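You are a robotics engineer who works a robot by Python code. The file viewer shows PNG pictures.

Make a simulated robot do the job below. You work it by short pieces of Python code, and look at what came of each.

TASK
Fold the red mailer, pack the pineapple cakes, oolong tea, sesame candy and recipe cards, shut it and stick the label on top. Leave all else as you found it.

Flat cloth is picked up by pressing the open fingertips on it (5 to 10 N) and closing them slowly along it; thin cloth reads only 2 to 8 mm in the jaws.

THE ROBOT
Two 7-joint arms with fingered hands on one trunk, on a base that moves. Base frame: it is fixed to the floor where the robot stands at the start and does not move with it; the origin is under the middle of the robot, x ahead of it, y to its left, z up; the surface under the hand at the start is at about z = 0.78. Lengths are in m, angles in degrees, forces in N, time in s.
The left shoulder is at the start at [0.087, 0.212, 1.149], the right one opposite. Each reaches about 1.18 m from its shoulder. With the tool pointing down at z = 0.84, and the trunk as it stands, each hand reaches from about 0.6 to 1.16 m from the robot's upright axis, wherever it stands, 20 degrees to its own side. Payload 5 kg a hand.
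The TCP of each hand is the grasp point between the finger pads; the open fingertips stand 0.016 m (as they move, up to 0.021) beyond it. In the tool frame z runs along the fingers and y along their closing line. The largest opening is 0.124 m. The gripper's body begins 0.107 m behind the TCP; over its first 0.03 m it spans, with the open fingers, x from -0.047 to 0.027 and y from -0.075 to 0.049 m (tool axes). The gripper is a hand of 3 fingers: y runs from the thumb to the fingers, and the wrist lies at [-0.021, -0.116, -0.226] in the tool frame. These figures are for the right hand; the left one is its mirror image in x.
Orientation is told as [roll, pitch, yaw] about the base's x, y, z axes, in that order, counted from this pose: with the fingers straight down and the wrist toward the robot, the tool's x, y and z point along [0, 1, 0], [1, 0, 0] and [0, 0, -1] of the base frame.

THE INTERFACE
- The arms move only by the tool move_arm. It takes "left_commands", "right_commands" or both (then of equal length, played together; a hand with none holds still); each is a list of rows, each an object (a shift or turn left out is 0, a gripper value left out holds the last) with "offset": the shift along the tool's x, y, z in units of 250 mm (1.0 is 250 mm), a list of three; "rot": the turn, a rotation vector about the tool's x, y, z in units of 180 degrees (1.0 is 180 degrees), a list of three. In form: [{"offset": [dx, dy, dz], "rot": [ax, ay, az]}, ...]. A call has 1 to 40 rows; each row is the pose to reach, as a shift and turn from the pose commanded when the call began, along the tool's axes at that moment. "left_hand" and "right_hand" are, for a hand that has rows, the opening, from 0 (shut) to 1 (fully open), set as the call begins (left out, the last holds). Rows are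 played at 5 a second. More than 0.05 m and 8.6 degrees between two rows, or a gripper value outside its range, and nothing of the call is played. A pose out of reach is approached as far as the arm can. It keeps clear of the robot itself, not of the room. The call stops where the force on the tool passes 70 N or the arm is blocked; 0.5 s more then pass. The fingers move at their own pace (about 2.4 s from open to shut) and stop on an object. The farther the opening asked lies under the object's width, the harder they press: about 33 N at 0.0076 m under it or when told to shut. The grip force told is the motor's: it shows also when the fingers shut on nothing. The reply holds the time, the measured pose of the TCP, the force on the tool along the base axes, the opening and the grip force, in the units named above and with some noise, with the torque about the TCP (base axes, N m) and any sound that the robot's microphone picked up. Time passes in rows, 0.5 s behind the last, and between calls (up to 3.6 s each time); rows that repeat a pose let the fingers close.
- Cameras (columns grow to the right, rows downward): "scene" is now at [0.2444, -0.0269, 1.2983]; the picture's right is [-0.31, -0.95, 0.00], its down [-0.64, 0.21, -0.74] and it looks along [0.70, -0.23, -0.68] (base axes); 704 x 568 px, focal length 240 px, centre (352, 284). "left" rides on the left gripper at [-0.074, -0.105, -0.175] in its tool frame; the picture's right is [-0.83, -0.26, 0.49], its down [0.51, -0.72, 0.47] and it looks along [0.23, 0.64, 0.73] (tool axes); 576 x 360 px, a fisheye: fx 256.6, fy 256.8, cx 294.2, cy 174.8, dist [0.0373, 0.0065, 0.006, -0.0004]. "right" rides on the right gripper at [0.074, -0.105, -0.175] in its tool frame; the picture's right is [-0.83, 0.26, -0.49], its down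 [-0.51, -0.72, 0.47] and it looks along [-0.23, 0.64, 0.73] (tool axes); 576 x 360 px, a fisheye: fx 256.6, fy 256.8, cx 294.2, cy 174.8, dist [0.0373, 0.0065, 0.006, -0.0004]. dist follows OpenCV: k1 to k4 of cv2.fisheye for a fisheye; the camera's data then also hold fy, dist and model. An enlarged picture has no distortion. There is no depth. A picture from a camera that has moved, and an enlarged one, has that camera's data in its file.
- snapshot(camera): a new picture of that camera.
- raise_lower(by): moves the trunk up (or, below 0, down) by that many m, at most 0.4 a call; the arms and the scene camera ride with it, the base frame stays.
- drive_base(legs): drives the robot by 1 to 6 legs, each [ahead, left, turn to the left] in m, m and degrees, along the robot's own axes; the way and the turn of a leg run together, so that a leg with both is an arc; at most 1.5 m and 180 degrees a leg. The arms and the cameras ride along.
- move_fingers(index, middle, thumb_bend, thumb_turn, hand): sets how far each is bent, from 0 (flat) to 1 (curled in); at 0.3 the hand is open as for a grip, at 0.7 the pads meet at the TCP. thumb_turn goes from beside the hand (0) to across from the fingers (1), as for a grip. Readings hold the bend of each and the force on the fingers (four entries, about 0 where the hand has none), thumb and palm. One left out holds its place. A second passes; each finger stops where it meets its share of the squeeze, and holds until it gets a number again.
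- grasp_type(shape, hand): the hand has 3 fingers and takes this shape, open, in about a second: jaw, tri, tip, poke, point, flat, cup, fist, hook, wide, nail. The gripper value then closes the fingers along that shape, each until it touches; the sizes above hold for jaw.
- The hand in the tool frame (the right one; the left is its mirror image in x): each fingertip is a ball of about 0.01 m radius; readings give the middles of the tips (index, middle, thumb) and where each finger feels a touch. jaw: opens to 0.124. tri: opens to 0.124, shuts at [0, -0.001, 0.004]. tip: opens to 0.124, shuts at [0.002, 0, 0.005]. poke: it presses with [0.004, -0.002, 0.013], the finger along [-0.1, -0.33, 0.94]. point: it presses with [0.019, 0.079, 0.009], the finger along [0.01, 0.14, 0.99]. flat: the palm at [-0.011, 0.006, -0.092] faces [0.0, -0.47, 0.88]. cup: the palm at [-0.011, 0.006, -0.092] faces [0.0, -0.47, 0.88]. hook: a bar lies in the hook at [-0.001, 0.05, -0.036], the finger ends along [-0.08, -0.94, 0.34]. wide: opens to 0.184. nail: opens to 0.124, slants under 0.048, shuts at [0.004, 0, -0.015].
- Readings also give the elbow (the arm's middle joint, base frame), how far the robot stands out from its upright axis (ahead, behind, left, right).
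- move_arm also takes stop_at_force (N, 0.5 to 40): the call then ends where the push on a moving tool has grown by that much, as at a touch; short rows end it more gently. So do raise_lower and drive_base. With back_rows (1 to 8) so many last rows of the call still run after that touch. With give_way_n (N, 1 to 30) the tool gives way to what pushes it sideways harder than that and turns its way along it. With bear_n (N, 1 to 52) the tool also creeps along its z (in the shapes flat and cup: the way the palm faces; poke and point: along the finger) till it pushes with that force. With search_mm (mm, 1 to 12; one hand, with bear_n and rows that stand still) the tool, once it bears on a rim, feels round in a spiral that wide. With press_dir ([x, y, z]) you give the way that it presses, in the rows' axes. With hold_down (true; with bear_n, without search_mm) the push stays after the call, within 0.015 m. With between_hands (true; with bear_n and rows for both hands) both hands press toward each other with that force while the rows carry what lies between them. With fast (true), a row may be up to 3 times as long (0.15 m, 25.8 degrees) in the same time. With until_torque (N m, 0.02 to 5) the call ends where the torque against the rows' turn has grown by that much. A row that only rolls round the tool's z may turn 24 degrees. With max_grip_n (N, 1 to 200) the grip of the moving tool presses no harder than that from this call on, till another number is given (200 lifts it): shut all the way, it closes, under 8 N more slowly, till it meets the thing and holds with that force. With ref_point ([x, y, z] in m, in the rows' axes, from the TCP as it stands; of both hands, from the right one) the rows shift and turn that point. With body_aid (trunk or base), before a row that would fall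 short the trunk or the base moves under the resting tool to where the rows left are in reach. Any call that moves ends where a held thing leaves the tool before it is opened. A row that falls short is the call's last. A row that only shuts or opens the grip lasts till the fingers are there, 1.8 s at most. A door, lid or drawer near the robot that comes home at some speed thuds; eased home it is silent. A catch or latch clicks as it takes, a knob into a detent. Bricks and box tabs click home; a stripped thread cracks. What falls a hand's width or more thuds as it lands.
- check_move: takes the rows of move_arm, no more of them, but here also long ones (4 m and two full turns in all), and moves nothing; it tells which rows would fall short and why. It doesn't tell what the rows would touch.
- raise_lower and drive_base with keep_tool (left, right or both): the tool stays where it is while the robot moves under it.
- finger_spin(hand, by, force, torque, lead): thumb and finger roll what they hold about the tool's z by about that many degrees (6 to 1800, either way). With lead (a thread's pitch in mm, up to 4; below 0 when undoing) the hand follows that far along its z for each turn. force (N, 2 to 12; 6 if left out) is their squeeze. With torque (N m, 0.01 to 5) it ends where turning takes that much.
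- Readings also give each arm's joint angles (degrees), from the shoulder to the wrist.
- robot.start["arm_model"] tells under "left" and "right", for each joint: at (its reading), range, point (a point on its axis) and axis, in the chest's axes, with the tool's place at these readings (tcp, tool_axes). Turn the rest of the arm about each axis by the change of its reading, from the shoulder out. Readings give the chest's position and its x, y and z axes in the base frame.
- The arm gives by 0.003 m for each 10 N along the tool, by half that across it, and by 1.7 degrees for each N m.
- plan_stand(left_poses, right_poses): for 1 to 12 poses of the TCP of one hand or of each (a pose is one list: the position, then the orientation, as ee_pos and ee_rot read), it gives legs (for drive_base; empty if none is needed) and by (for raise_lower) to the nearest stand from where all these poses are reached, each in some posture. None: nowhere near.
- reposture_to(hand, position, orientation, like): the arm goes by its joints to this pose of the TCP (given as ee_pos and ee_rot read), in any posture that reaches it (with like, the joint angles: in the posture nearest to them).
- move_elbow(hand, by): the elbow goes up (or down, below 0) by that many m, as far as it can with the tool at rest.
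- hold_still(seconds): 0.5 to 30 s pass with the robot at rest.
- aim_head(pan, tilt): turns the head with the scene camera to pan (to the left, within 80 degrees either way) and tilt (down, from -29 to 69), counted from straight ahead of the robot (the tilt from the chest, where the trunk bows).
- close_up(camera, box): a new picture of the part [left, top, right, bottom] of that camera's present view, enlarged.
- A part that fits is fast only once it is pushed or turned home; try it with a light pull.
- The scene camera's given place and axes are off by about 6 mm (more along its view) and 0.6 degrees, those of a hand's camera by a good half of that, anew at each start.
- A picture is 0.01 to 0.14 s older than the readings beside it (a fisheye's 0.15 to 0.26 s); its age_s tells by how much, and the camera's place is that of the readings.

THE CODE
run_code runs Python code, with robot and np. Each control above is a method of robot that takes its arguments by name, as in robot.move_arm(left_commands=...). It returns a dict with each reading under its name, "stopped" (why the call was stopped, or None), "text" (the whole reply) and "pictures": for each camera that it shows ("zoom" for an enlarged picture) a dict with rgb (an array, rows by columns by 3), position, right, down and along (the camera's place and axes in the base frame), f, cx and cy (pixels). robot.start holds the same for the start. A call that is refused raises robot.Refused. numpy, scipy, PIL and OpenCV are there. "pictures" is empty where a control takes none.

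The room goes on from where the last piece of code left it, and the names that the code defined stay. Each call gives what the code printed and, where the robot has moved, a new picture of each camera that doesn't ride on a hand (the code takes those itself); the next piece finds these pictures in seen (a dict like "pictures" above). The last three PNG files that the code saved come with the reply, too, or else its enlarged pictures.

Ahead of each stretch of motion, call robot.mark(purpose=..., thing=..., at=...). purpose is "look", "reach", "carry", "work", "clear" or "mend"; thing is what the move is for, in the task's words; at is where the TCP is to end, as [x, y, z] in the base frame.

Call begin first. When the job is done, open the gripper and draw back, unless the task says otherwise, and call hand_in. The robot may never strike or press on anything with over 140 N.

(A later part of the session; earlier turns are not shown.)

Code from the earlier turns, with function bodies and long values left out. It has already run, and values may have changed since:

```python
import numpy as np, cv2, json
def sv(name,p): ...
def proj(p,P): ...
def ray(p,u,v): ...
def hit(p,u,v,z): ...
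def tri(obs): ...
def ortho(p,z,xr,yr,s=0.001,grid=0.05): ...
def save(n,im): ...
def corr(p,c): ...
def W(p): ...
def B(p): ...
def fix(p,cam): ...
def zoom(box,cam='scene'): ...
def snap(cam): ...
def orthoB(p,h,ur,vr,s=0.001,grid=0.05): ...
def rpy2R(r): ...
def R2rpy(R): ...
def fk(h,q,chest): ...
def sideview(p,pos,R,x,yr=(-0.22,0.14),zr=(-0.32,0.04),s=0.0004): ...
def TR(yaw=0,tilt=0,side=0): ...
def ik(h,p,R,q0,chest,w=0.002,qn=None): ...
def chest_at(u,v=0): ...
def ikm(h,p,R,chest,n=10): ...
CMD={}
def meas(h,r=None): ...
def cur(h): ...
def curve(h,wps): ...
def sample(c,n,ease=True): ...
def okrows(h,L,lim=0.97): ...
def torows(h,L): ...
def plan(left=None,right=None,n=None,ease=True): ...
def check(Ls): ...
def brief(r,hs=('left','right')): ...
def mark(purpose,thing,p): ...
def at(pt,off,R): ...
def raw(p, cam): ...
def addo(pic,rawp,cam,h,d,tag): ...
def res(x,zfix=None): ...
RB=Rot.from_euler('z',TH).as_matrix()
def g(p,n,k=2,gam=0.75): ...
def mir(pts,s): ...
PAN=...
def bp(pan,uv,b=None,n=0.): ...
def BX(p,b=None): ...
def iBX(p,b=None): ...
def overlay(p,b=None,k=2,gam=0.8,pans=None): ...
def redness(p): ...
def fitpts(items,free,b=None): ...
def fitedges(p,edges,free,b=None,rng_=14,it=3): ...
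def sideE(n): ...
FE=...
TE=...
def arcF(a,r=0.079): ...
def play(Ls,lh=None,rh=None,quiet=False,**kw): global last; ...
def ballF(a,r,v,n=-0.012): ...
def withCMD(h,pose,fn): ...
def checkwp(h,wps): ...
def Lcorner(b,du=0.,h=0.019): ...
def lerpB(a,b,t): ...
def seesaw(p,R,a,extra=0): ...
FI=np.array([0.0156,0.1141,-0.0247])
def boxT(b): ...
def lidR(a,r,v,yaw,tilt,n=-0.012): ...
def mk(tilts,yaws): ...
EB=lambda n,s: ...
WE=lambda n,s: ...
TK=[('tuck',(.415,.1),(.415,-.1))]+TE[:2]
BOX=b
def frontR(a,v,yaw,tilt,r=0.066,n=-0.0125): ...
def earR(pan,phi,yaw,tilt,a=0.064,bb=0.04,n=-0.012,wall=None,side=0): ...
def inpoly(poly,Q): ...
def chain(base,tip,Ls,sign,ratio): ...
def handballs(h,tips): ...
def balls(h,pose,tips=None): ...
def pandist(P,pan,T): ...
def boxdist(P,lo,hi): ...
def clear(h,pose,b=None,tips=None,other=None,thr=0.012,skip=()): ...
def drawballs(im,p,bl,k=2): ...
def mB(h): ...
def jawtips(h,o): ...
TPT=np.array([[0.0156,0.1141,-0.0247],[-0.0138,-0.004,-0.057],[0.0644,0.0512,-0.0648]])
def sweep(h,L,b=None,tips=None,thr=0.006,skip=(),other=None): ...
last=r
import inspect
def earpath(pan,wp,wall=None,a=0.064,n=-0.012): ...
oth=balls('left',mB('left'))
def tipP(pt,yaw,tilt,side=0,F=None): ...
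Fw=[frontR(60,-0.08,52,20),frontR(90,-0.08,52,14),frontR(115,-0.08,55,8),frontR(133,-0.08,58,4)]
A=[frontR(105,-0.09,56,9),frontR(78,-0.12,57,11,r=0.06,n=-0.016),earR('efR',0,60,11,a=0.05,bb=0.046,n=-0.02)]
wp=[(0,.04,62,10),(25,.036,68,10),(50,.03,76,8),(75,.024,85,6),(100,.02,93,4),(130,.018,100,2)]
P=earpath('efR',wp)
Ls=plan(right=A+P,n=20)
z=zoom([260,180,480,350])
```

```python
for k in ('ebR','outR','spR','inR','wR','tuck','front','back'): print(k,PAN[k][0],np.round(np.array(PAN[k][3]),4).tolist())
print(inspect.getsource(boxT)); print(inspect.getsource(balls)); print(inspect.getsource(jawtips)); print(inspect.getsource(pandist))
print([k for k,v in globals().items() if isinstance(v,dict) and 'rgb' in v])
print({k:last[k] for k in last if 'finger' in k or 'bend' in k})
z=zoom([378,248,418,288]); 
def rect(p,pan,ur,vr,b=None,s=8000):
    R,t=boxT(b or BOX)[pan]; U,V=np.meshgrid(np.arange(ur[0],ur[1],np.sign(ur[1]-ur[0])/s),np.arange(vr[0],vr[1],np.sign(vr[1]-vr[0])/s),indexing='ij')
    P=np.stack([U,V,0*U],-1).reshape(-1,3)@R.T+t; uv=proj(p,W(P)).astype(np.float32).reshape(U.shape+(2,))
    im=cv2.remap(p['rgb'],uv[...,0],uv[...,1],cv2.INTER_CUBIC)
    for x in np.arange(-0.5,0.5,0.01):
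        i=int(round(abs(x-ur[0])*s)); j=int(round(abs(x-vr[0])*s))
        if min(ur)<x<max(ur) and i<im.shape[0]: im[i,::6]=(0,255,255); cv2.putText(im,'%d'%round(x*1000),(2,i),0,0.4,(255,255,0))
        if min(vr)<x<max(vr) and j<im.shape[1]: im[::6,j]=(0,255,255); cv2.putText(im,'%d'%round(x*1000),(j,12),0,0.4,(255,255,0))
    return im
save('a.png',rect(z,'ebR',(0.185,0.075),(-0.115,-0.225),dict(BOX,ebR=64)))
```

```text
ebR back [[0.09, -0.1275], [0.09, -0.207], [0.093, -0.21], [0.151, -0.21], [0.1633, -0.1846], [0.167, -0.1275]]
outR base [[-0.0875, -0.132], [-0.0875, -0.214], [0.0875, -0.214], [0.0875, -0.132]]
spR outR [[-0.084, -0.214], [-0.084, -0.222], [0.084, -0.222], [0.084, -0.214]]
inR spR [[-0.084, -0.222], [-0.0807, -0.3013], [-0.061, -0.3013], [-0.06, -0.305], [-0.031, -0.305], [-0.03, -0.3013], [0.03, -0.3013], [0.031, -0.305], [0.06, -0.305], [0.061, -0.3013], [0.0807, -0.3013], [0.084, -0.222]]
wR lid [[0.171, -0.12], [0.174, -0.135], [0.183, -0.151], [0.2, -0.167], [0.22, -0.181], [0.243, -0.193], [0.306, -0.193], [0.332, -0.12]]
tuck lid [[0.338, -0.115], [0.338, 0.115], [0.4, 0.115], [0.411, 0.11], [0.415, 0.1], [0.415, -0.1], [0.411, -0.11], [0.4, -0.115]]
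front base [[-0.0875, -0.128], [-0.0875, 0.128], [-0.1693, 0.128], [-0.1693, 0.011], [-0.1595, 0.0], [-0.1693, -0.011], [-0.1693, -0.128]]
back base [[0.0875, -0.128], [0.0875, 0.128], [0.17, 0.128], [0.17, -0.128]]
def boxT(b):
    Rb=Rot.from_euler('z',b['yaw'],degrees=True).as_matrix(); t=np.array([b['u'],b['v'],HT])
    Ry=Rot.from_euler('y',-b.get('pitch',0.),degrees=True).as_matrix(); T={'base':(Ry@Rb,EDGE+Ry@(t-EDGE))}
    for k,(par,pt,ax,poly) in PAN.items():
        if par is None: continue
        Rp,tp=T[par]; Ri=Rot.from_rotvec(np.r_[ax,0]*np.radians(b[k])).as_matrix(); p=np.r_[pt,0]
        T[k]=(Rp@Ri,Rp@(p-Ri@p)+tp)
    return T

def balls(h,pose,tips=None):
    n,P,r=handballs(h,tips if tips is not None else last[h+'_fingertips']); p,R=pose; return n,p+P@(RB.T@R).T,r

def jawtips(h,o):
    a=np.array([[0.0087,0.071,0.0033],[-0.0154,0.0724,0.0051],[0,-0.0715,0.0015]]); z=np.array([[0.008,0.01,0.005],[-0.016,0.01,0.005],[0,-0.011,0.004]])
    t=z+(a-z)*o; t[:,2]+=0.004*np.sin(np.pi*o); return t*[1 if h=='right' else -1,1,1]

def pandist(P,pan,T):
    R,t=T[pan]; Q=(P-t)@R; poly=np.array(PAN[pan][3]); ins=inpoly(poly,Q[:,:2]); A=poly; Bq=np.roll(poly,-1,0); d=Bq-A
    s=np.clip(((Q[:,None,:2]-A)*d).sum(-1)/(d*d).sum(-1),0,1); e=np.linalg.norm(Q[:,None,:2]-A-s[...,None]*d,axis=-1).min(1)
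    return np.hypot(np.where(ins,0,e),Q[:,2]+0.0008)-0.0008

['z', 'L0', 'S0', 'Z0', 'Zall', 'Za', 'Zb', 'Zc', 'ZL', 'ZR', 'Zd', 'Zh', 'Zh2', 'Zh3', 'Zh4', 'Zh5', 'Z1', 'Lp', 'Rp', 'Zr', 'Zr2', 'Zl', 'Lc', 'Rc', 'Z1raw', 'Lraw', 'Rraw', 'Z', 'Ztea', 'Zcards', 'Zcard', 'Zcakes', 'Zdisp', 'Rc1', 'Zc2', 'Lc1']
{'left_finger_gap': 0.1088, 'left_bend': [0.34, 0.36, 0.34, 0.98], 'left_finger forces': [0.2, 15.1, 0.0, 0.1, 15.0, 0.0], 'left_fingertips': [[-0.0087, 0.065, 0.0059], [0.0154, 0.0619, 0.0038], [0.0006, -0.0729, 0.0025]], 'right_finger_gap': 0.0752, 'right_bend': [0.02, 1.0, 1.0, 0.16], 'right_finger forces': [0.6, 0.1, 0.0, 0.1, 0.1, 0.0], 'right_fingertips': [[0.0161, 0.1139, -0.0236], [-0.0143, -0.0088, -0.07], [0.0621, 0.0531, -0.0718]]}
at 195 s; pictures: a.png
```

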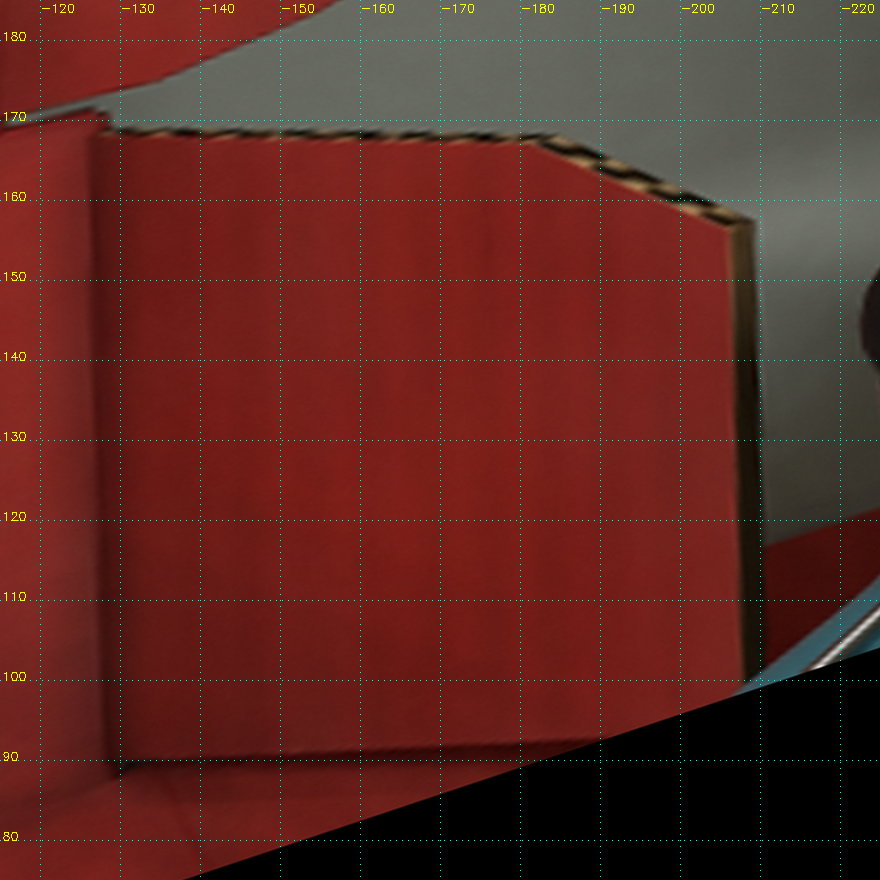

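```python
def earsim(traj,w0=66,ps0=64,mu=0.37,kw=0.2,kp=0.04,dt=4e-4,T=2.5,hold=None,pr=10):
    # coordinates: x = u offset from wall hinge (positive outward), s outward, h up
    a=np.r_[np.linspace(0.002,0.056,12),np.linspace(0.0622,0.081,4),0.081,0.081,0.081]; b=np.r_[np.linspace(0.0795,0.078,12),np.linspace(0.075,0.066,4),0.045,0.025,0.006]
    q=np.radians([w0,ps0]); q0=q.copy(); qd=np.zeros(2); I=np.array([3e-5,1e-5]); c=np.array([3e-3,8e-4]); K=1500; Tt={}
    def pts(q):
        w,p=q; e=np.array([np.cos(w),0,np.sin(w)]); n=np.array([-np.sin(w),0,np.cos(w)]); d=np.cos(p)*np.array([0,1.,0])+np.sin(p)*n
        P=np.array([0,0.1275,0])+b[:,None]*e+a[:,None]*d
        Jw=np.stack([-P[:,2],0*a,P[:,0]],1); Jp=a[:,None]*(-np.sin(p)*np.array([0,1.,0])+np.cos(p)*n); return P,Jw,Jp
    def flap(t):
        ph,th=np.radians(traj(t)); o=np.array([0.132,0]); out=[]
        for an,L,um in ((ph,0.082,0.0),(ph+th/2,0.008,-0.0035),(ph+th,0.0793,-0.005)):
            d=np.array([np.cos(an),np.sin(an)]); out.append((o,d,np.array([-d[1],d[0]]),L,um)); o=o+L*d
        return out
    N=int(T/dt); log=[]; F0=flap(0); S=np.zeros((3,len(a),3)); act=np.zeros((3,len(a)),bool)
    for i in range(N):
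        t=(i+1)/N; F1=flap(t); P,Jw,Jp=pts(q); V=Jw*qd[0]+Jp*qd[1]; tau=np.zeros(2); Fn=0
        for k,((o,d,n,L,um),(o0,d0,n0,_,_)) in enumerate(zip(F1,F0)):
            r=P[:,1:]-o; x=r@d; y=r@n-0.0008
            m=(x>-0.001)&(x<L+0.001)&(y<0)&(y>-0.004)&(P[:,0]<um)&(act[k]|(y>-0.0006)); act[k]=m; S[k][~m]=0
            if m.any():
                vs=((o+x[m,None]*d)-(o0+x[m,None]*d0))/dt; vr=V[m]-np.c_[np.zeros(m.sum()),vs]; n3=np.r_[0,n]; fn=-K*y[m]
                s=S[k][m]+vr*dt; s-=(s@n3)[:,None]*n3; ft=K*np.linalg.norm(s,axis=1)+1e-12; s*=np.minimum(1,mu*fn/ft)[:,None]; S[k][m]=s
                f=fn[:,None]*n3-K*s; tau+=[(f*Jw[m]).sum(),(f*Jp[m]).sum()]; Fn+=fn.sum()
        ww=q0[0] if hold is None else max(q0[0],np.radians(hold))
        tau+=[-kw*(q[0]-ww),-kp*(q[1]-q0[1])-5*max(0,q[1]-np.radians(137))]
        qd=(qd+dt*tau/I)/(1+dt*c/I); q=q+dt*qd; F0=F1
        if (i+1)%(N//pr)==0: log.append('%d/%d:w%d p%d F%.1f'%(*traj(t),*np.degrees(q),Fn))
    print(' | '.join(log))
def tj(*K):
    K=np.array(K,float); s=np.r_[0,np.cumsum(np.linalg.norm(np.diff(K,axis=0),axis=1))]; s/=s[-1]
    return lambda t:(np.interp(t,s,K[:,0]),np.interp(t,s,K[:,1]))
import time; t0=time.time()
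print('T1'); earsim(tj((50,10),(90,10),(90,120)),pr=15)
print('T2'); earsim(tj((30,90),(90,90),(90,120)),pr=15)
print('T3'); earsim(tj((30,70),(80,70),(80,125)),pr=15)
print('T1 hold78'); earsim(tj((50,10),(90,10),(90,120)),hold=78,pr=15)
print(time.time()-t0)
```

```text
T1
59/10:w65 p65 F0.0 | 69/10:w64 p72 F0.1 | 79/10:w64 p80 F0.2 | 89/10:w64 p88 F0.0 | 90/19:w64 p89 F0.3 | 90/29:w65 p90 F0.5 | 90/39:w65 p92 F0.6 | 90/49:w66 p94 F0.9 | 90/59:w66 p97 F1.3 | 90/69:w68 p100 F2.5 | 90/79:w69 p104 F6.8 | 90/89:w71 p106 F15.8 | 90/99:w77 p106 F12.8 | 90/109:w79 p92 F2.3 | 90/119:w79 p92 F4.2
T2
35/90:w66 p64 F0.0 | 41/90:w66 p64 F0.0 | 47/90:w66 p65 F0.0 | 53/90:w66 p70 F0.1 | 59/90:w66 p76 F0.2 | 65/90:w66 p81 F0.4 | 71/90:w66 p91 F1.1 | 77/90:w67 p101 F1.9 | 83/90:w69 p111 F2.9 | 89/90:w72 p122 F4.6 | 90/95:w73 p123 F21.1 | 90/101:w78 p126 F21.3 | 90/107:w86 p125 F8.2 | 90/113:w78 p92 F2.3 | 90/119:w79 p93 F4.0
T3
36/70:w66 p64 F0.0 | 43/70:w66 p64 F0.0 | 50/70:w65 p66 F0.0 | 57/70:w64 p70 F0.1 | 64/70:w64 p74 F0.1 | 71/70:w64 p78 F0.2 | 78/70:w66 p84 F0.4 | 80/75:w67 p88 F2.0 | 80/82:w68 p90 F4.1 | 80/89:w70 p92 F10.8 | 80/96:w72 p94 F13.8 | 80/103:w76 p94 F15.1 | 80/110:w82 p86 F1.3 | 80/117:w82 p85 F7.3 | 80/124:w82 p84 F20.3
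T1 hold78
59/10:w76 p69 F0.1 | 69/10:w75 p76 F0.1 | 79/10:w75 p81 F0.2 | 89/10:w76 p87 F0.5 | 90/19:w76 p87 F0.2 | 90/29:w77 p87 F0.3 | 90/39:w77 p88 F0.4 | 90/49:w77 p89 F0.4 | 90/59:w77 p89 F0.5 | 90/69:w77 p90 F0.6 | 90/79:w78 p91 F0.9 | 90/89:w78 p91 F1.1 | 90/99:w79 p91 F1.3 | 90/109:w80 p92 F1.7 | 90/119:w81 p92 F2.1
13.561806440353394
at 195 s; pictures: none, as the robot has not moved
```

```python
for k in 'LR':
    s=1 if k=='L' else -1
    for e,su in (('eb',1),('ef',-1)):
        P_=PAN[e+k]; poly=[[su*0.0895,s*0.1275],[su*0.0935,s*0.2085],[su*0.1535,s*0.2085],[su*0.1655,s*0.1835],[su*0.167,s*0.1275]]
        PAN[e+k]=(P_[0],P_[1],P_[2],poly)
print({k:robot.start['arm_model']['right'][k] for k in robot.start['arm_model']['right'] if k!='joints'} if isinstance(robot.start['arm_model']['right'],dict) else robot.start['arm_model']['right'])
BOX.update(front=65.,efR=64.,ebR=64.)
for yaw in (45,60,90):
    for tilt in (-20,0,15,30,45,60):
        print(yaw,tilt,checkwp('right',[((-0.24,-0.26,0.06),TR(85,5)),((-0.25,-0.25,0.05),TR(yaw,tilt))])[:110])
```

```text
{'at': [10.42, 121.16, 7.54, 119.65, 72.9, -34.61, 58.16], 'range': [[-66.0, 170.0], [-23.0, 147.0], [-147.0, 147.0], [2.0, 144.0], [-164.0, 164.0], [-115.0, 115.0], [-172.0, 172.0]], 'point': [[0.02, -0.128, 0.0], [0.02, -0.2117, 0.0], [0.0066, -0.3345, 0.073], [0.0095, -0.6187, 0.2539], [0.1473, -0.576, 0.2749], [0.4104, -0.4312, 0.2749], [0.4621, -0.4312, 0.2561]], 'axis': [[0.0, -1.0, 0.0], [-0.9835, 0.0, -0.1808], [-0.0936, -0.8557, 0.5089], [-0.2825, 0.513, 0.8106], [0.876, 0.4823, 0.0001], [0.2906, -0.5279, 0.798], [0.9396, -0.0001, -0.3422]], 'slides': [False, False, False, False, False, False, False], 'tcp': [0.6303, -0.4099, 0.1488], 'tool_axes': [[0.0003, 1.0, 0.0003], [0.8388, -0.0004, 0.5445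], [0.5445, 0.0001, -0.8388]]}
45 -20 every row is in reach
45 0 every row is in reach
45 15 every row is in reach
45 30 every row is in reach
45 45 every row is in reach
45 60 every row is in reach
60 -20 every row is in reach
60 0 every row is in reach
60 15 every row is in reach
60 30 every row is in reach
60 45 every row is in reach
60 60 every row is in reach
90 -20 every row is in reach
90 0 every row is in reach
90 15 every row is in reach
90 30 every row is in reach
90 45 every row is in reach
90 60 every row is in reach
at 195 s; pictures: scene
```

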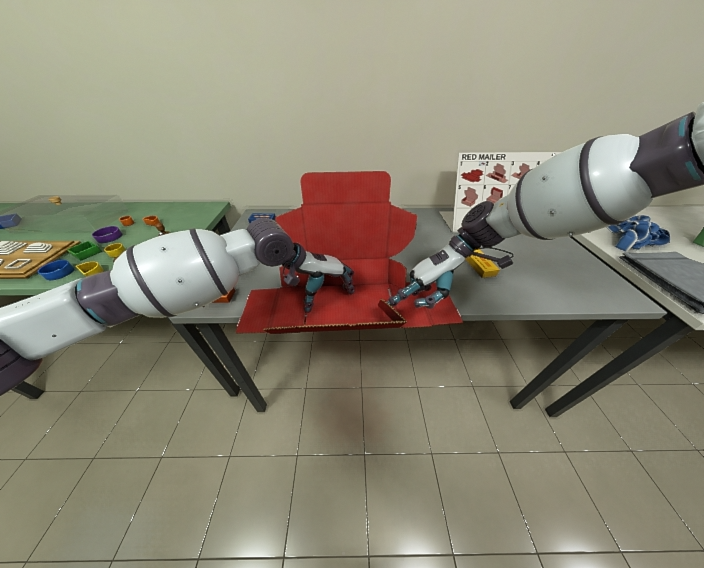

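```python
YB=BOX['yaw']
def inR_(th,d,u,yaw,tilt,n=-0.012,phi=0,sd='R',F=None,side=0):
    s=-1 if sd=='R' else 1; R=TR(yaw,tilt,side); b=dict(BOX); b['out'+sd]=phi; b['sp'+sd]=th/2; b['in'+sd]=th/2
    return at(bp('in'+sd,(u,s*(0.222+d)),b,n),FI if F is None else F,R),R
def bst(phi,th,sd='R',**k): 
    b=dict(BOX,**k); b['out'+sd]=phi; b['sp'+sd]=th/2; b['in'+sd]=th/2; return b
pL1=BX([0.0,-0.035,0.04]); RL=TR(YB-90,0)
A1=[earR('efR',95,95,6,a=.066,bb=.026),tipP((-0.235,-0.20,0.06),85,12),tipP((-0.28,-0.275,0.045),68,24),tipP((-0.305,-0.305,0.005),57,32)]
pl,Rl=mB('left'); CMD['left']=(meas('left')[0]+meas('left')[1][:,2]*0.0135,meas('left')[1])
Ls=plan(left=[(pl+[0,0,0.012],Rl),(pL1,RL)],right=A1,n=12); print(len(Ls['left']),check(Ls))
sweep('right',Ls['right'],tips=TPT,thr=0.006); sweep('left',Ls['left'],thr=0.006,skip=('base','table','outL'))
WT=np.array([[-0.014,0.104,-0.015],[0.015,0.108,-0.016],[0,-0.102,-0.02]])
print('wide',clear('left',(pL1,RL),tips=WT,thr=0.012))
pL2=BX([0.0,-0.064,-0.004]); 
for th in (0,100,125,135,145): print(th,clear('left',(pL2,RL),bst(0,th),tips=WT,thr=0.008,skip=('base','table','outR')))
for th,d,u,y,t,n in ((0,.06,-0.066,57,33,-0.018),(0,.06,-0.066,57,33,-0.012),(20,.06,-0.064,60,32,-0.012),(50,.062,-0.058,68,28,-0.012),(90,.064,-0.052,76,20,-0.012),(135,.064,-0.05,82,8,-0.012)):
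    ps=inR_(th,d,u,y,t,n); print(th,np.round(ps[0]+RB.T@ps[1]@FI,4),clear('right',ps,bst(0,th),TPT,thr=0.012,other=balls('left',(pL2,RL),WT)))
```

```text
12 every row is in reach
left fingertips at the last pose, as now bent (base frame): [[0.56, -0.25, 0.81], [0.582, -0.24, 0.813], [0.53, -0.115, 0.814]]
right fingertips at the last pose, as now bent (base frame): [[0.517, -0.472, 0.786], [0.503, -0.604, 0.76], [0.448, -0.53, 0.795]]
   right 0 index-efR 2
   right 1 index-efR -3, indextip-efR 6
   right 2 indextip-efR -9, index-efR -1
wide 
0 index-efR -2, indextip-efR 0, middle-ebR 1, middletip-ebR 3
100 index-efR -2, indextip-efR 0, middle-ebR 1, middletip-ebR 3
125 index-efR -2, indextip-efR 0, middle-ebR 1, middletip-ebR 3, middle-inR 2
135 index-efR -2, indextip-efR 0, middle-ebR 1, middletip-ebR 3, middle-inR -12, middletip-inR 2, index-inR 3
145 index-efR -2, indextip-efR 0, middle-ebR 1, middletip-ebR 3, middle-inR -11, index-inR -10, middletip-inR -6, indextip-inR 2
0 [-0.2594 -0.2849 -0.016 ] index-inR -9, indextip-inR -6, indextip-table 5
0 [-0.2594 -0.2849 -0.01  ] index-inR -11, indextip-inR -10, indextip-table 5
20 [-0.2574 -0.2852  0.0126] index-inR -8, indextip-inR -7, indextip-table 8
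50 [-0.2519 -0.2729  0.0452] indextip-inR 0, index-inR 2, middle-table 9, middletip-table 10
90 [-0.2474 -0.2341  0.0717] indextip-inR 0
135 [-0.2474 -0.1827  0.0631] indextip-efR 9, indextip-inR 0
at 195 s; pictures: scene
```

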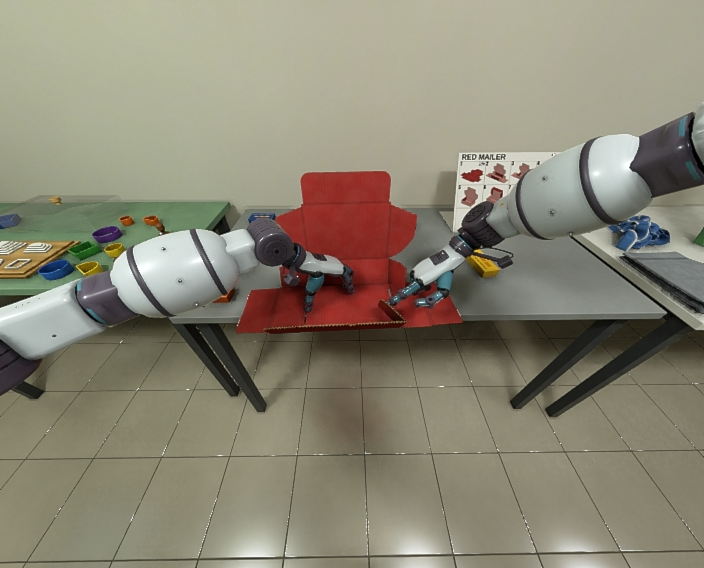

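```python
pL2=BX([0.0,-0.056,-0.004]); 
for th in (0,115,125,130): print(th,clear('left',(pL2,RL),bst(0,th),tips=WT,thr=0.008,skip=('base','table','outR')))
ARC=((0,.06,-0.067,55,48,-0.019),(0,.06,-0.067,55,48,-0.012),(20,.06,-0.066,55,42,-0.012),(50,.062,-0.06,62,28,-0.012),(90,.064,-0.052,74,16,-0.012),(125,.064,-0.05,82,8,-0.012))
for th,d,u,y,t,n in ARC:
    ps=inR_(th,d,u,y,t,n); print(th,np.round(ps[0]+RB.T@ps[1]@FI,4),clear('right',ps,bst(0,th),TPT,thr=0.012,other=balls('left',(pL2,RL),WT)))
A1=[earR('efR',95,95,6,a=.066,bb=.026),tipP((-0.238,-0.195,0.055),85,10),tipP((-0.29,-0.27,0.045),66,24),tipP((-0.305,-0.31,0.005),56,42)]
Ls=plan(left=[(pl+[0,0,0.012],Rl),(pL1,RL)],right=A1,n=12); print(len(Ls['left']),check(Ls))
sweep('right',Ls['right'],tips=TPT,thr=0.006)
print(checkwp('right',A1+[inR_(*a) for a in ARC])); print(checkwp('left',[(pL1,RL),(pL2,RL)]))
```

```text
0 index-efR 3, indextip-efR 3, middle-ebR -3, middletip-ebR -3
115 index-efR 3, indextip-efR 3, middle-ebR -3, middletip-ebR -3
125 index-efR 3, indextip-efR 3, middle-ebR -3, middletip-ebR -3
130 index-efR 3, indextip-efR 3, middle-ebR -3, middletip-ebR -3, middle-inR 1
0 [-0.2604 -0.285  -0.017 ] index-inR -1, indextip-inR -1, indextip-table 6
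0 [-0.2604 -0.285  -0.01  ] index-inR -8, indextip-inR -8, indextip-table 6
20 [-0.2594 -0.2853  0.0126] index-inR -5, indextip-inR -4, indextip-table 10
50 [-0.2539 -0.273   0.0452] indextip-inR 0, index-inR 1
90 [-0.2474 -0.2341  0.0717] indextip-inR 0, index-inR 11
125 [-0.247  -0.1932  0.0684] indextip-inR 0
12 every row is in reach
left fingertips at the last pose, as now bent (base frame): [[0.56, -0.25, 0.81], [0.582, -0.24, 0.813], [0.53, -0.115, 0.814]]
right fingertips at the last pose, as now bent (base frame): [[0.518, -0.477, 0.786], [0.504, -0.602, 0.739], [0.448, -0.534, 0.782]]
   right 0 index-efR 2
   right 1 index-efR -5, indextip-efR -1
   right 2 indextip-efR 3
every row is in reach
every row is in reach
at 195 s; pictures: scene
```

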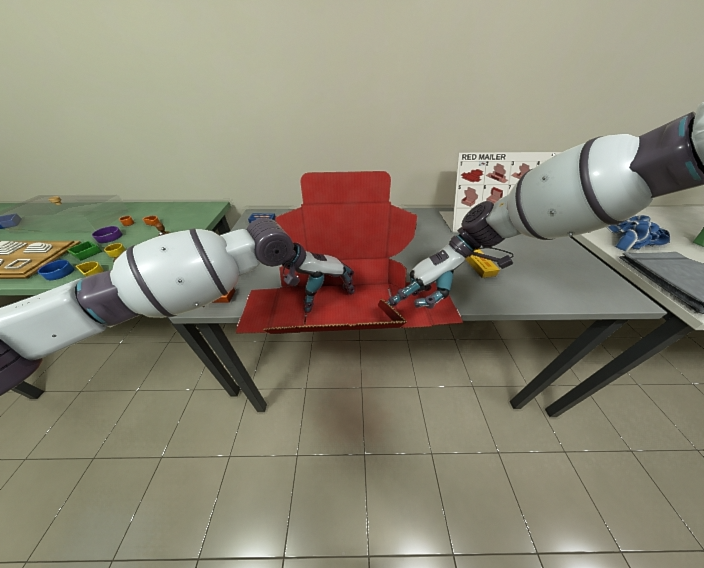

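```python
mark('reach','red mailer: pin right outer wall, index to the flap corner',A1[-1][0])
r=play(Ls,lh=1.0)
last=robot.grasp_type(shape='wide',hand='left'); brief(last,['left']); print(last['left_fingertips'],last['left_bend'])
z=zoom([260,180,480,350]); 
BOX=fitedges(z,sideE('R')+FE+EB('ebR',-1) if False else sideE('R')+FE,['u','v','yaw','front'],BOX) if False else BOX
save('a.png',overlay(z,BOX,k=2))
```

```text
t 198.1 stopped: None
left tcp [-0.2041 -0.0358  0.0342] err [-0.0011 -0.0002 -0.0058] F [ 0.  -0.6  0.4] gap 0.1162 grip 0.0 ff [0.0, 0.0, 0.0, 0.0, 0.1, 0.0] q [103, 33, -74, 94, 93, -64, -33]
    tips [[-0.2107, -0.1079, 0.0303], [-0.1854, -0.1076, 0.0294], [-0.2065, 0.0361, 0.0325]] elbow [-0.44  0.44  0.23]
right tcp [-0.3288 -0.3765 -0.0871] err [ 0.0014 -0.0012  0.0026] F [0.1 0.5 0.6] gap 0.0752 grip 0.0 ff [0.1, 0.0, 0.0, 0.0, 0.0, 0.0] q [-56, 103, 39, 98, 36, 46, 28]
    tips [[-0.303, -0.3115, 0.0076], [-0.3466, -0.4287, -0.0409], [-0.385, -0.3489, 0.0019]] elbow [-0.72 -0.67  0.34]
  > left joints allow a turn about the tool's z of: [150.0, -180.0]
  > right joints allow a turn about the tool's z of: [90.0, -240.0]
t 199.1 stopped: None
left tcp [-0.204  -0.0358  0.0342] err [ 0.0001 -0.      0.    ] F [-0.3 -0.2 -0.3] gap 0.1826 grip 0.0 ff [0.1, 0.0, 0.1, 0.0, 0.1, 0.0] q [103, 33, -74, 94, 93, -64, -33]
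    tips [[-0.2082, -0.1368, 0.0541], [-0.1846, -0.136, 0.0509], [-0.2073, 0.0672, 0.0534]] elbow [-0.44  0.44  0.23]
[[-0.0083, 0.1008, -0.0198], [0.0154, 0.1008, -0.017], [0.0002, -0.1031, -0.0192]] [0.15, 0.17, 0.0, 1.0]
at 199 s; pictures: scene, a.png
```

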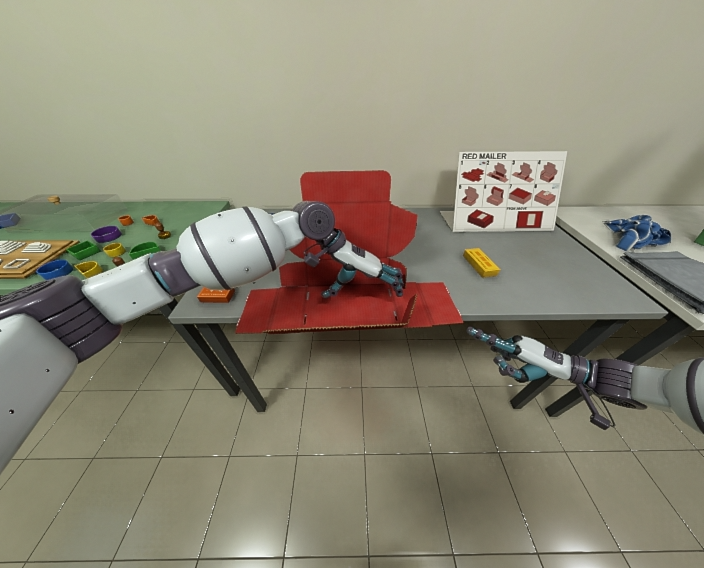

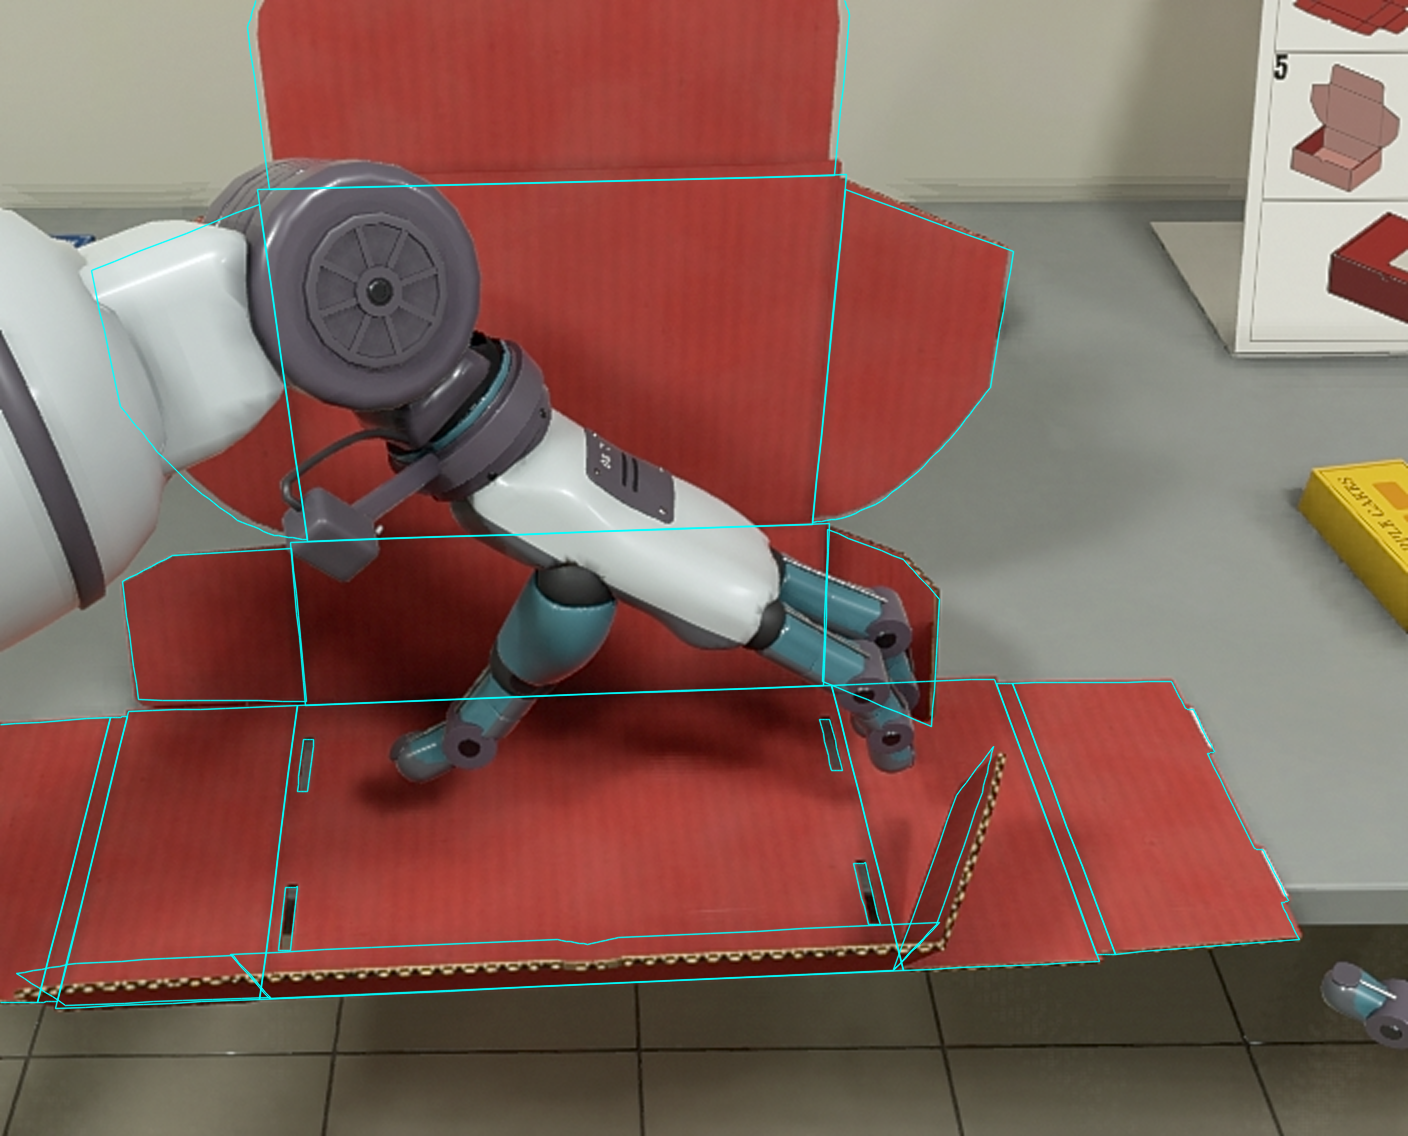

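```python
print(FE,TE,TK)
def showfit(z,cands,pans):
    ims=[overlay(z,b,k=1,pans=pans) for b in cands]; return np.vstack([np.hstack(ims[:2]),np.hstack(ims[2:])])
z2=zoom([250,270,430,350]); 
save('a.png',showfit(z2,[dict(BOX,front=a,efR=62) for a in (56,58,60,62)],['front','efR','efL','base']))
for w in (59,):
    print('T1'); earsim(tj((50,40),(90,40),(90,120)),w0=w,pr=15)
    print('T3'); earsim(tj((30,70),(80,70),(80,115)),w0=w,pr=15)
    print('T4'); earsim(tj((30,70),(70,70),(70,105),(85,105),(88,120)),w0=w,pr=15)
```

```text
[('front', (-0.1693, 0.128), (-0.1693, 0.012)), ('front', (-0.1693, -0.128), (-0.1693, -0.012)), ('efL', (-0.093, 0.21), (-0.151, 0.21)), ('efR', (-0.093, -0.21), (-0.151, -0.21))] [('tuck', (0.338, 0.115), (0.4, 0.115)), ('tuck', (0.338, -0.115), (0.4, -0.115)), ('wL', (0.243, 0.193), (0.306, 0.193)), ('wR', (0.243, -0.193), (0.306, -0.193))] [('tuck', (0.415, 0.1), (0.415, -0.1)), ('tuck', (0.338, 0.115), (0.4, 0.115)), ('tuck', (0.338, -0.115), (0.4, -0.115))]
T1
57/40:w58 p67 F0.0 | 65/40:w57 p72 F0.1 | 73/40:w57 p77 F0.1 | 81/40:w57 p84 F0.3 | 89/40:w58 p94 F0.4 | 90/47:w59 p96 F0.7 | 90/55:w59 p99 F1.1 | 90/63:w60 p102 F1.8 | 90/71:w61 p106 F3.2 | 90/79:w63 p112 F6.6 | 90/87:w67 p117 F16.9 | 90/95:w70 p121 F15.4 | 90/103:w64 p99 F0.0 | 90/111:w59 p87 F0.2 | 90/119:w59 p87 F0.2
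T3
36/70:w59 p64 F0.0 | 42/70:w59 p64 F0.0 | 48/70:w59 p64 F0.0 | 55/70:w58 p65 F0.0 | 61/70:w58 p70 F0.1 | 67/70:w58 p77 F0.2 | 74/70:w58 p85 F0.4 | 80/70:w58 p92 F0.6 | 80/76:w60 p95 F1.1 | 80/83:w62 p99 F3.7 | 80/89:w65 p103 F8.3 | 80/95:w68 p108 F19.2 | 80/102:w72 p111 F15.3 | 80/108:w75 p113 F12.3 | 80/114:w67 p93 F0.0
T4
37/70:w59 p64 F0.0 | 44/70:w59 p64 F0.0 | 51/70:w59 p64 F0.0 | 58/70:w58 p67 F0.0 | 65/70:w58 p74 F0.2 | 70/72:w58 p81 F0.4 | 70/79:w60 p84 F0.7 | 70/86:w62 p87 F1.2 | 70/93:w65 p92 F5.1 | 70/100:w69 p98 F12.2 | 72/105:w74 p106 F16.4 | 79/105:w79 p119 F13.6 | 85/106:w84 p131 F19.2 | 86/112:w78 p87 F2.2 | 87/119:w78 p89 F4.7
at 199 s; pictures: a.png
```

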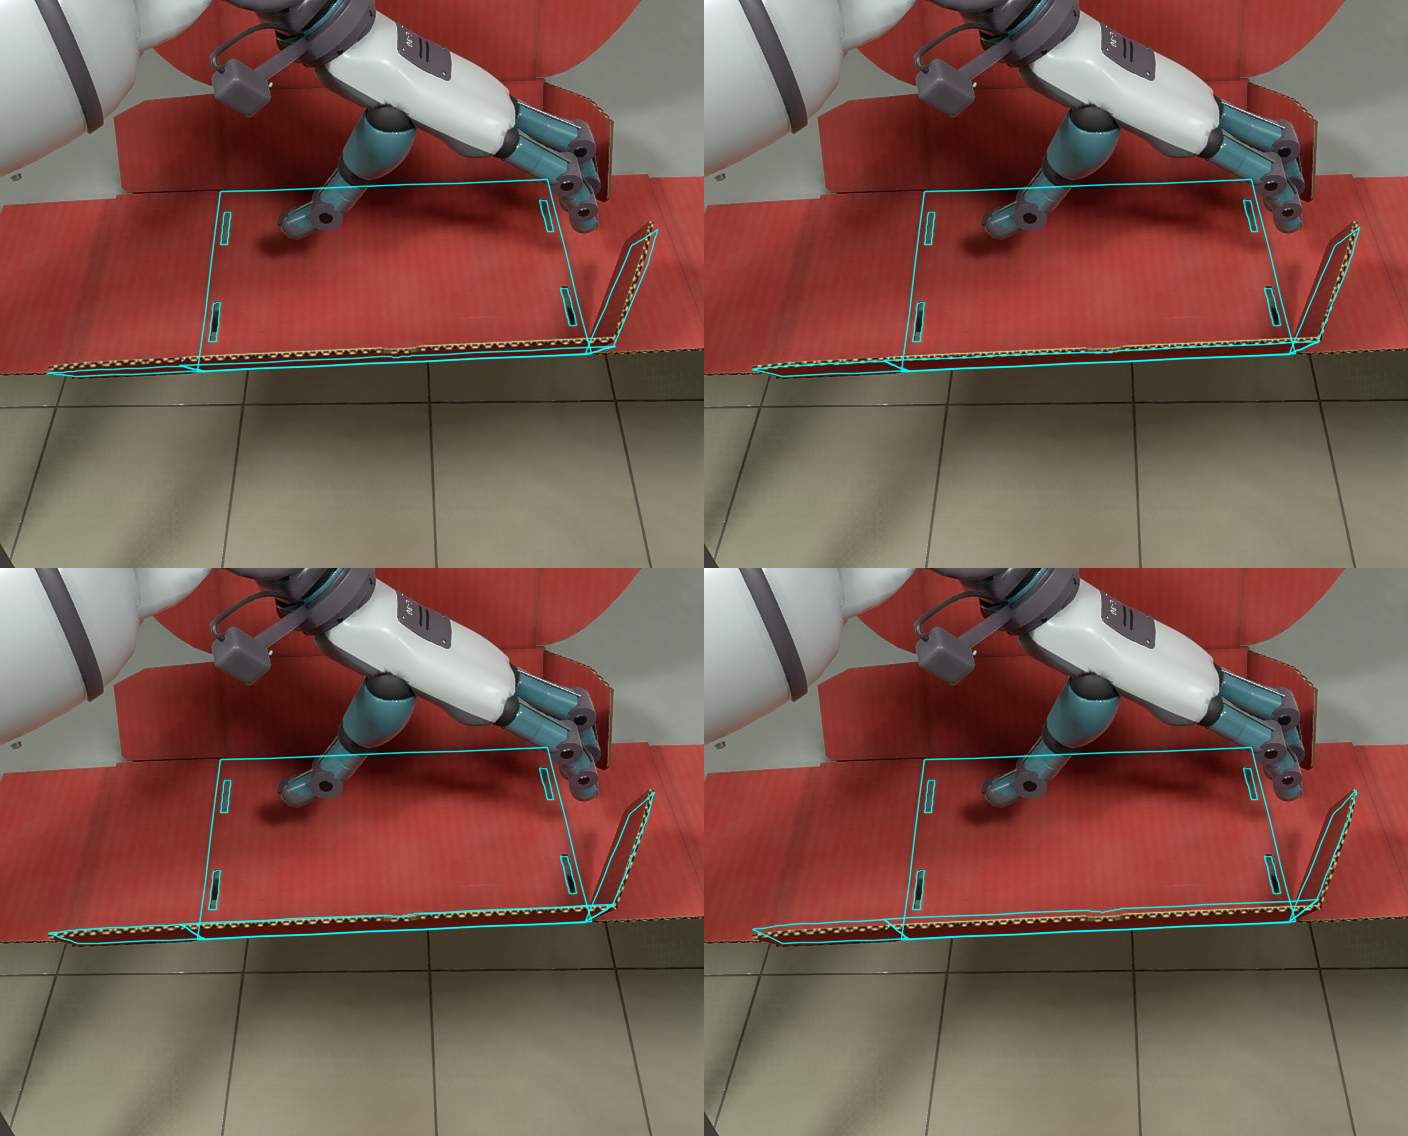

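```python
BOX.update(front=60.,efR=62.,back=67.,lid=15.)
src=inspect.getsource(earsim).replace('K=1500','K=12000').replace('dt=4e-4,T=2.5','dt=2e-4,T=1.6').replace('I=np.array([3e-5,1e-5]); c=np.array([3e-3,8e-4])','I=np.array([2e-5,1.2e-5]); c=np.array([3e-3,8e-4])').replace('y>-0.004','y>-0.007')
exec(src)
for w in (60,67):
    print(w,'T1'); earsim(tj((60,55),(90,55),(90,125)),w0=w,pr=14)
    print(w,'T3'); earsim(tj((50,70),(80,70),(80,115),(88,120)),w0=w,pr=14)
    print(w,'T5'); earsim(tj((45,70),(70,70),(70,112),(88,120)),w0=w,pr=14)
```

```text
60 T1
67/55:w59 p70 F0.1 | 74/55:w59 p80 F0.0 | 81/55:w60 p87 F0.4 | 88/55:w60 p96 F0.8 | 90/60:w61 p101 F1.6 | 90/67:w62 p105 F2.6 | 90/74:w63 p110 F4.8 | 90/82:w66 p117 F10.3 | 90/89:w70 p125 F22.5 | 90/96:w78 p136 F39.3 | 90/103:w82 p139 F328.5 | 90/110:w80 p92 F4.1 | 90/117:w81 p92 F8.9 | 90/124:w81 p92 F11.6
60 T3
56/70:w59 p66 F0.0 | 62/70:w59 p70 F0.1 | 68/70:w59 p77 F0.2 | 74/70:w59 p85 F0.4 | 80/70:w59 p92 F0.5 | 80/76:w61 p94 F0.9 | 80/82:w63 p98 F5.5 | 80/88:w65 p104 F10.8 | 80/94:w69 p112 F16.0 | 80/100:w76 p121 F16.7 | 80/106:w85 p128 F11.7 | 80/112:w92 p125 F3.0 | 82/116:w83 p86 F1.4 | 87/119:w81 p89 F4.9
60 T5
51/70:w59 p64 F0.0 | 57/70:w59 p67 F0.1 | 63/70:w59 p72 F0.1 | 69/70:w59 p79 F0.3 | 70/75:w60 p82 F0.6 | 70/82:w62 p85 F0.9 | 70/88:w65 p87 F1.9 | 70/94:w67 p94 F10.4 | 70/100:w72 p102 F10.6 | 70/106:w79 p110 F7.9 | 70/112:w87 p115 F6.3 | 76/114:w91 p112 F1.9 | 82/117:w83 p85 F1.4 | 87/119:w81 p89 F4.6
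67 T1
67/55:w66 p67 F0.1 | 74/55:w66 p75 F0.2 | 81/55:w66 p83 F0.0 | 88/55:w67 p94 F1.0 | 90/60:w68 p98 F1.4 | 90/67:w69 p101 F2.2 | 90/74:w70 p104 F3.7 | 90/82:w73 p107 F6.7 | 90/89:w76 p111 F9.9 | 90/96:w81 p113 F7.0 | 90/103:w80 p92 F1.0 | 90/110:w80 p92 F6.4 | 90/117:w81 p92 F7.6 | 90/124:w81 p92 F7.7
67 T3
56/70:w67 p64 F0.0 | 62/70:w66 p67 F0.0 | 68/70:w66 p72 F0.1 | 74/70:w67 p78 F0.2 | 80/70:w68 p84 F0.9 | 80/76:w69 p87 F2.5 | 80/82:w70 p91 F4.6 | 80/88:w72 p94 F7.9 | 80/94:w75 p97 F8.0 | 80/100:w80 p98 F5.2 | 80/106:w83 p97 F2.8 | 80/112:w83 p85 F5.9 | 82/116:w83 p86 F1.0 | 87/119:w81 p89 F4.2
67 T5
51/70:w66 p66 F0.0 | 57/70:w65 p70 F0.1 | 63/70:w65 p73 F0.1 | 69/70:w64 p77 F0.1 | 70/75:w66 p77 F0.2 | 70/82:w68 p78 F0.4 | 70/88:w69 p81 F5.3 | 70/94:w72 p86 F8.9 | 70/100:w77 p91 F5.9 | 70/106:w82 p92 F4.2 | 70/112:w86 p93 F2.8 | 76/114:w85 p85 F1.1 | 82/117:w83 p85 F1.0 | 87/119:w81 p89 F4.0
at 199 s; pictures: none, as the robot has not moved
```

```python
WT=np.array(last['left_fingertips']); RL=TR(YB-90,-1)
pL2=BX([-0.0055,-0.062,-0.004])
pe=inR_(0,.06,-0.067,55,48,-0.026)
Ls=plan(left=[(BX([-0.005,-0.045,0.008]),RL),(pL2,RL)],right=[tipP((-0.288,-0.302,-0.02),55,47),pe],n=7)
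print(check(Ls).split('\n')[0]); sweep('left',Ls['left'],thr=0.002,skip=('base','table','outR')); sweep('right',Ls['right'],tips=TPT,thr=0.006)
if 'every row' in check(Ls):
    mark('reach','red mailer: pin right outer wall, index under inner wall',pe[0])
    r=play(Ls); r=play({'left':[CMD['left']]*3},bear_n=30,hold_down=True)
    z=zoom([330,220,510,365]); save('a.png',overlay(z,BOX,k=2,pans=['outR','inR']))
```

```text
every row is in reach
   left 6 index-efR 2
   right 6 index-inR 6
t 200.9 stopped: None
left tcp [-2.079e-01 -6.120e-02 -2.000e-04] err [-0.0004  0.0015  0.0038] F [ 0.6 -0.  -0.3] gap 0.1834 grip 0.0 ff [0.0, 0.1, 0.1, 0.0, 0.1, 0.0] q [101, 30, -76, 93, 89, -62, -31]
    tips [[-0.2124, -0.1626, 0.0177], [-0.1886, -0.1621, 0.016], [-0.2115, 0.0414, 0.021]] elbow [-0.44  0.42  0.21]
right tcp [-0.282  -0.3422 -0.1244] err [-0.0011 -0.0008  0.0009] F [-1.3 -0.7  0.4] gap 0.0752 grip 0.0 ff [0.0, 0.0, 0.1, 0.1, 0.0, 0.0] q [-57, 119, 28, 90, 60, 61, 14]
    tips [[-0.2609, -0.2859, -0.0232], [-0.3033, -0.3978, -0.0839], [-0.3429, -0.3212, -0.0368]] elbow [-0.6  -0.62  0.33]
  > left joints allow a turn about the tool's z of: [150.0, -180.0]
  > right joints allow a turn about the tool's z of: [110.0, -170.0]
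t 202.1 stopped: None
left tcp [-0.2074 -0.061  -0.0083] err [ 0.0005  0.0002 -0.0081] F [-2.4  2.9 19.9] gap 0.1836 grip 0.1 ff [0.2, 12.8, 0.0, 0.0, 6.5, 0.0] q [100, 31, -76, 93, 89, -60, -32]
    tips [[-0.2118, -0.1619, 0.0125], [-0.1883, -0.1632, 0.0131], [-0.2118, 0.0436, 0.0104]] elbow [-0.44  0.42  0.21]
  > left_mean force: [-1.15, 2.29, 12.0]
  > left_still pressing with: 30
  > left_touch: [-, [0.0105, 0.1084, -0.01], [0.0004, -0.1039, -0.0117]]
  > right_mean force: [0.21, 0.26, 0.14]
  > left joints allow a turn about the tool's z of: [150.0, -180.0]
at 202 s; pictures: scene, a.png
```

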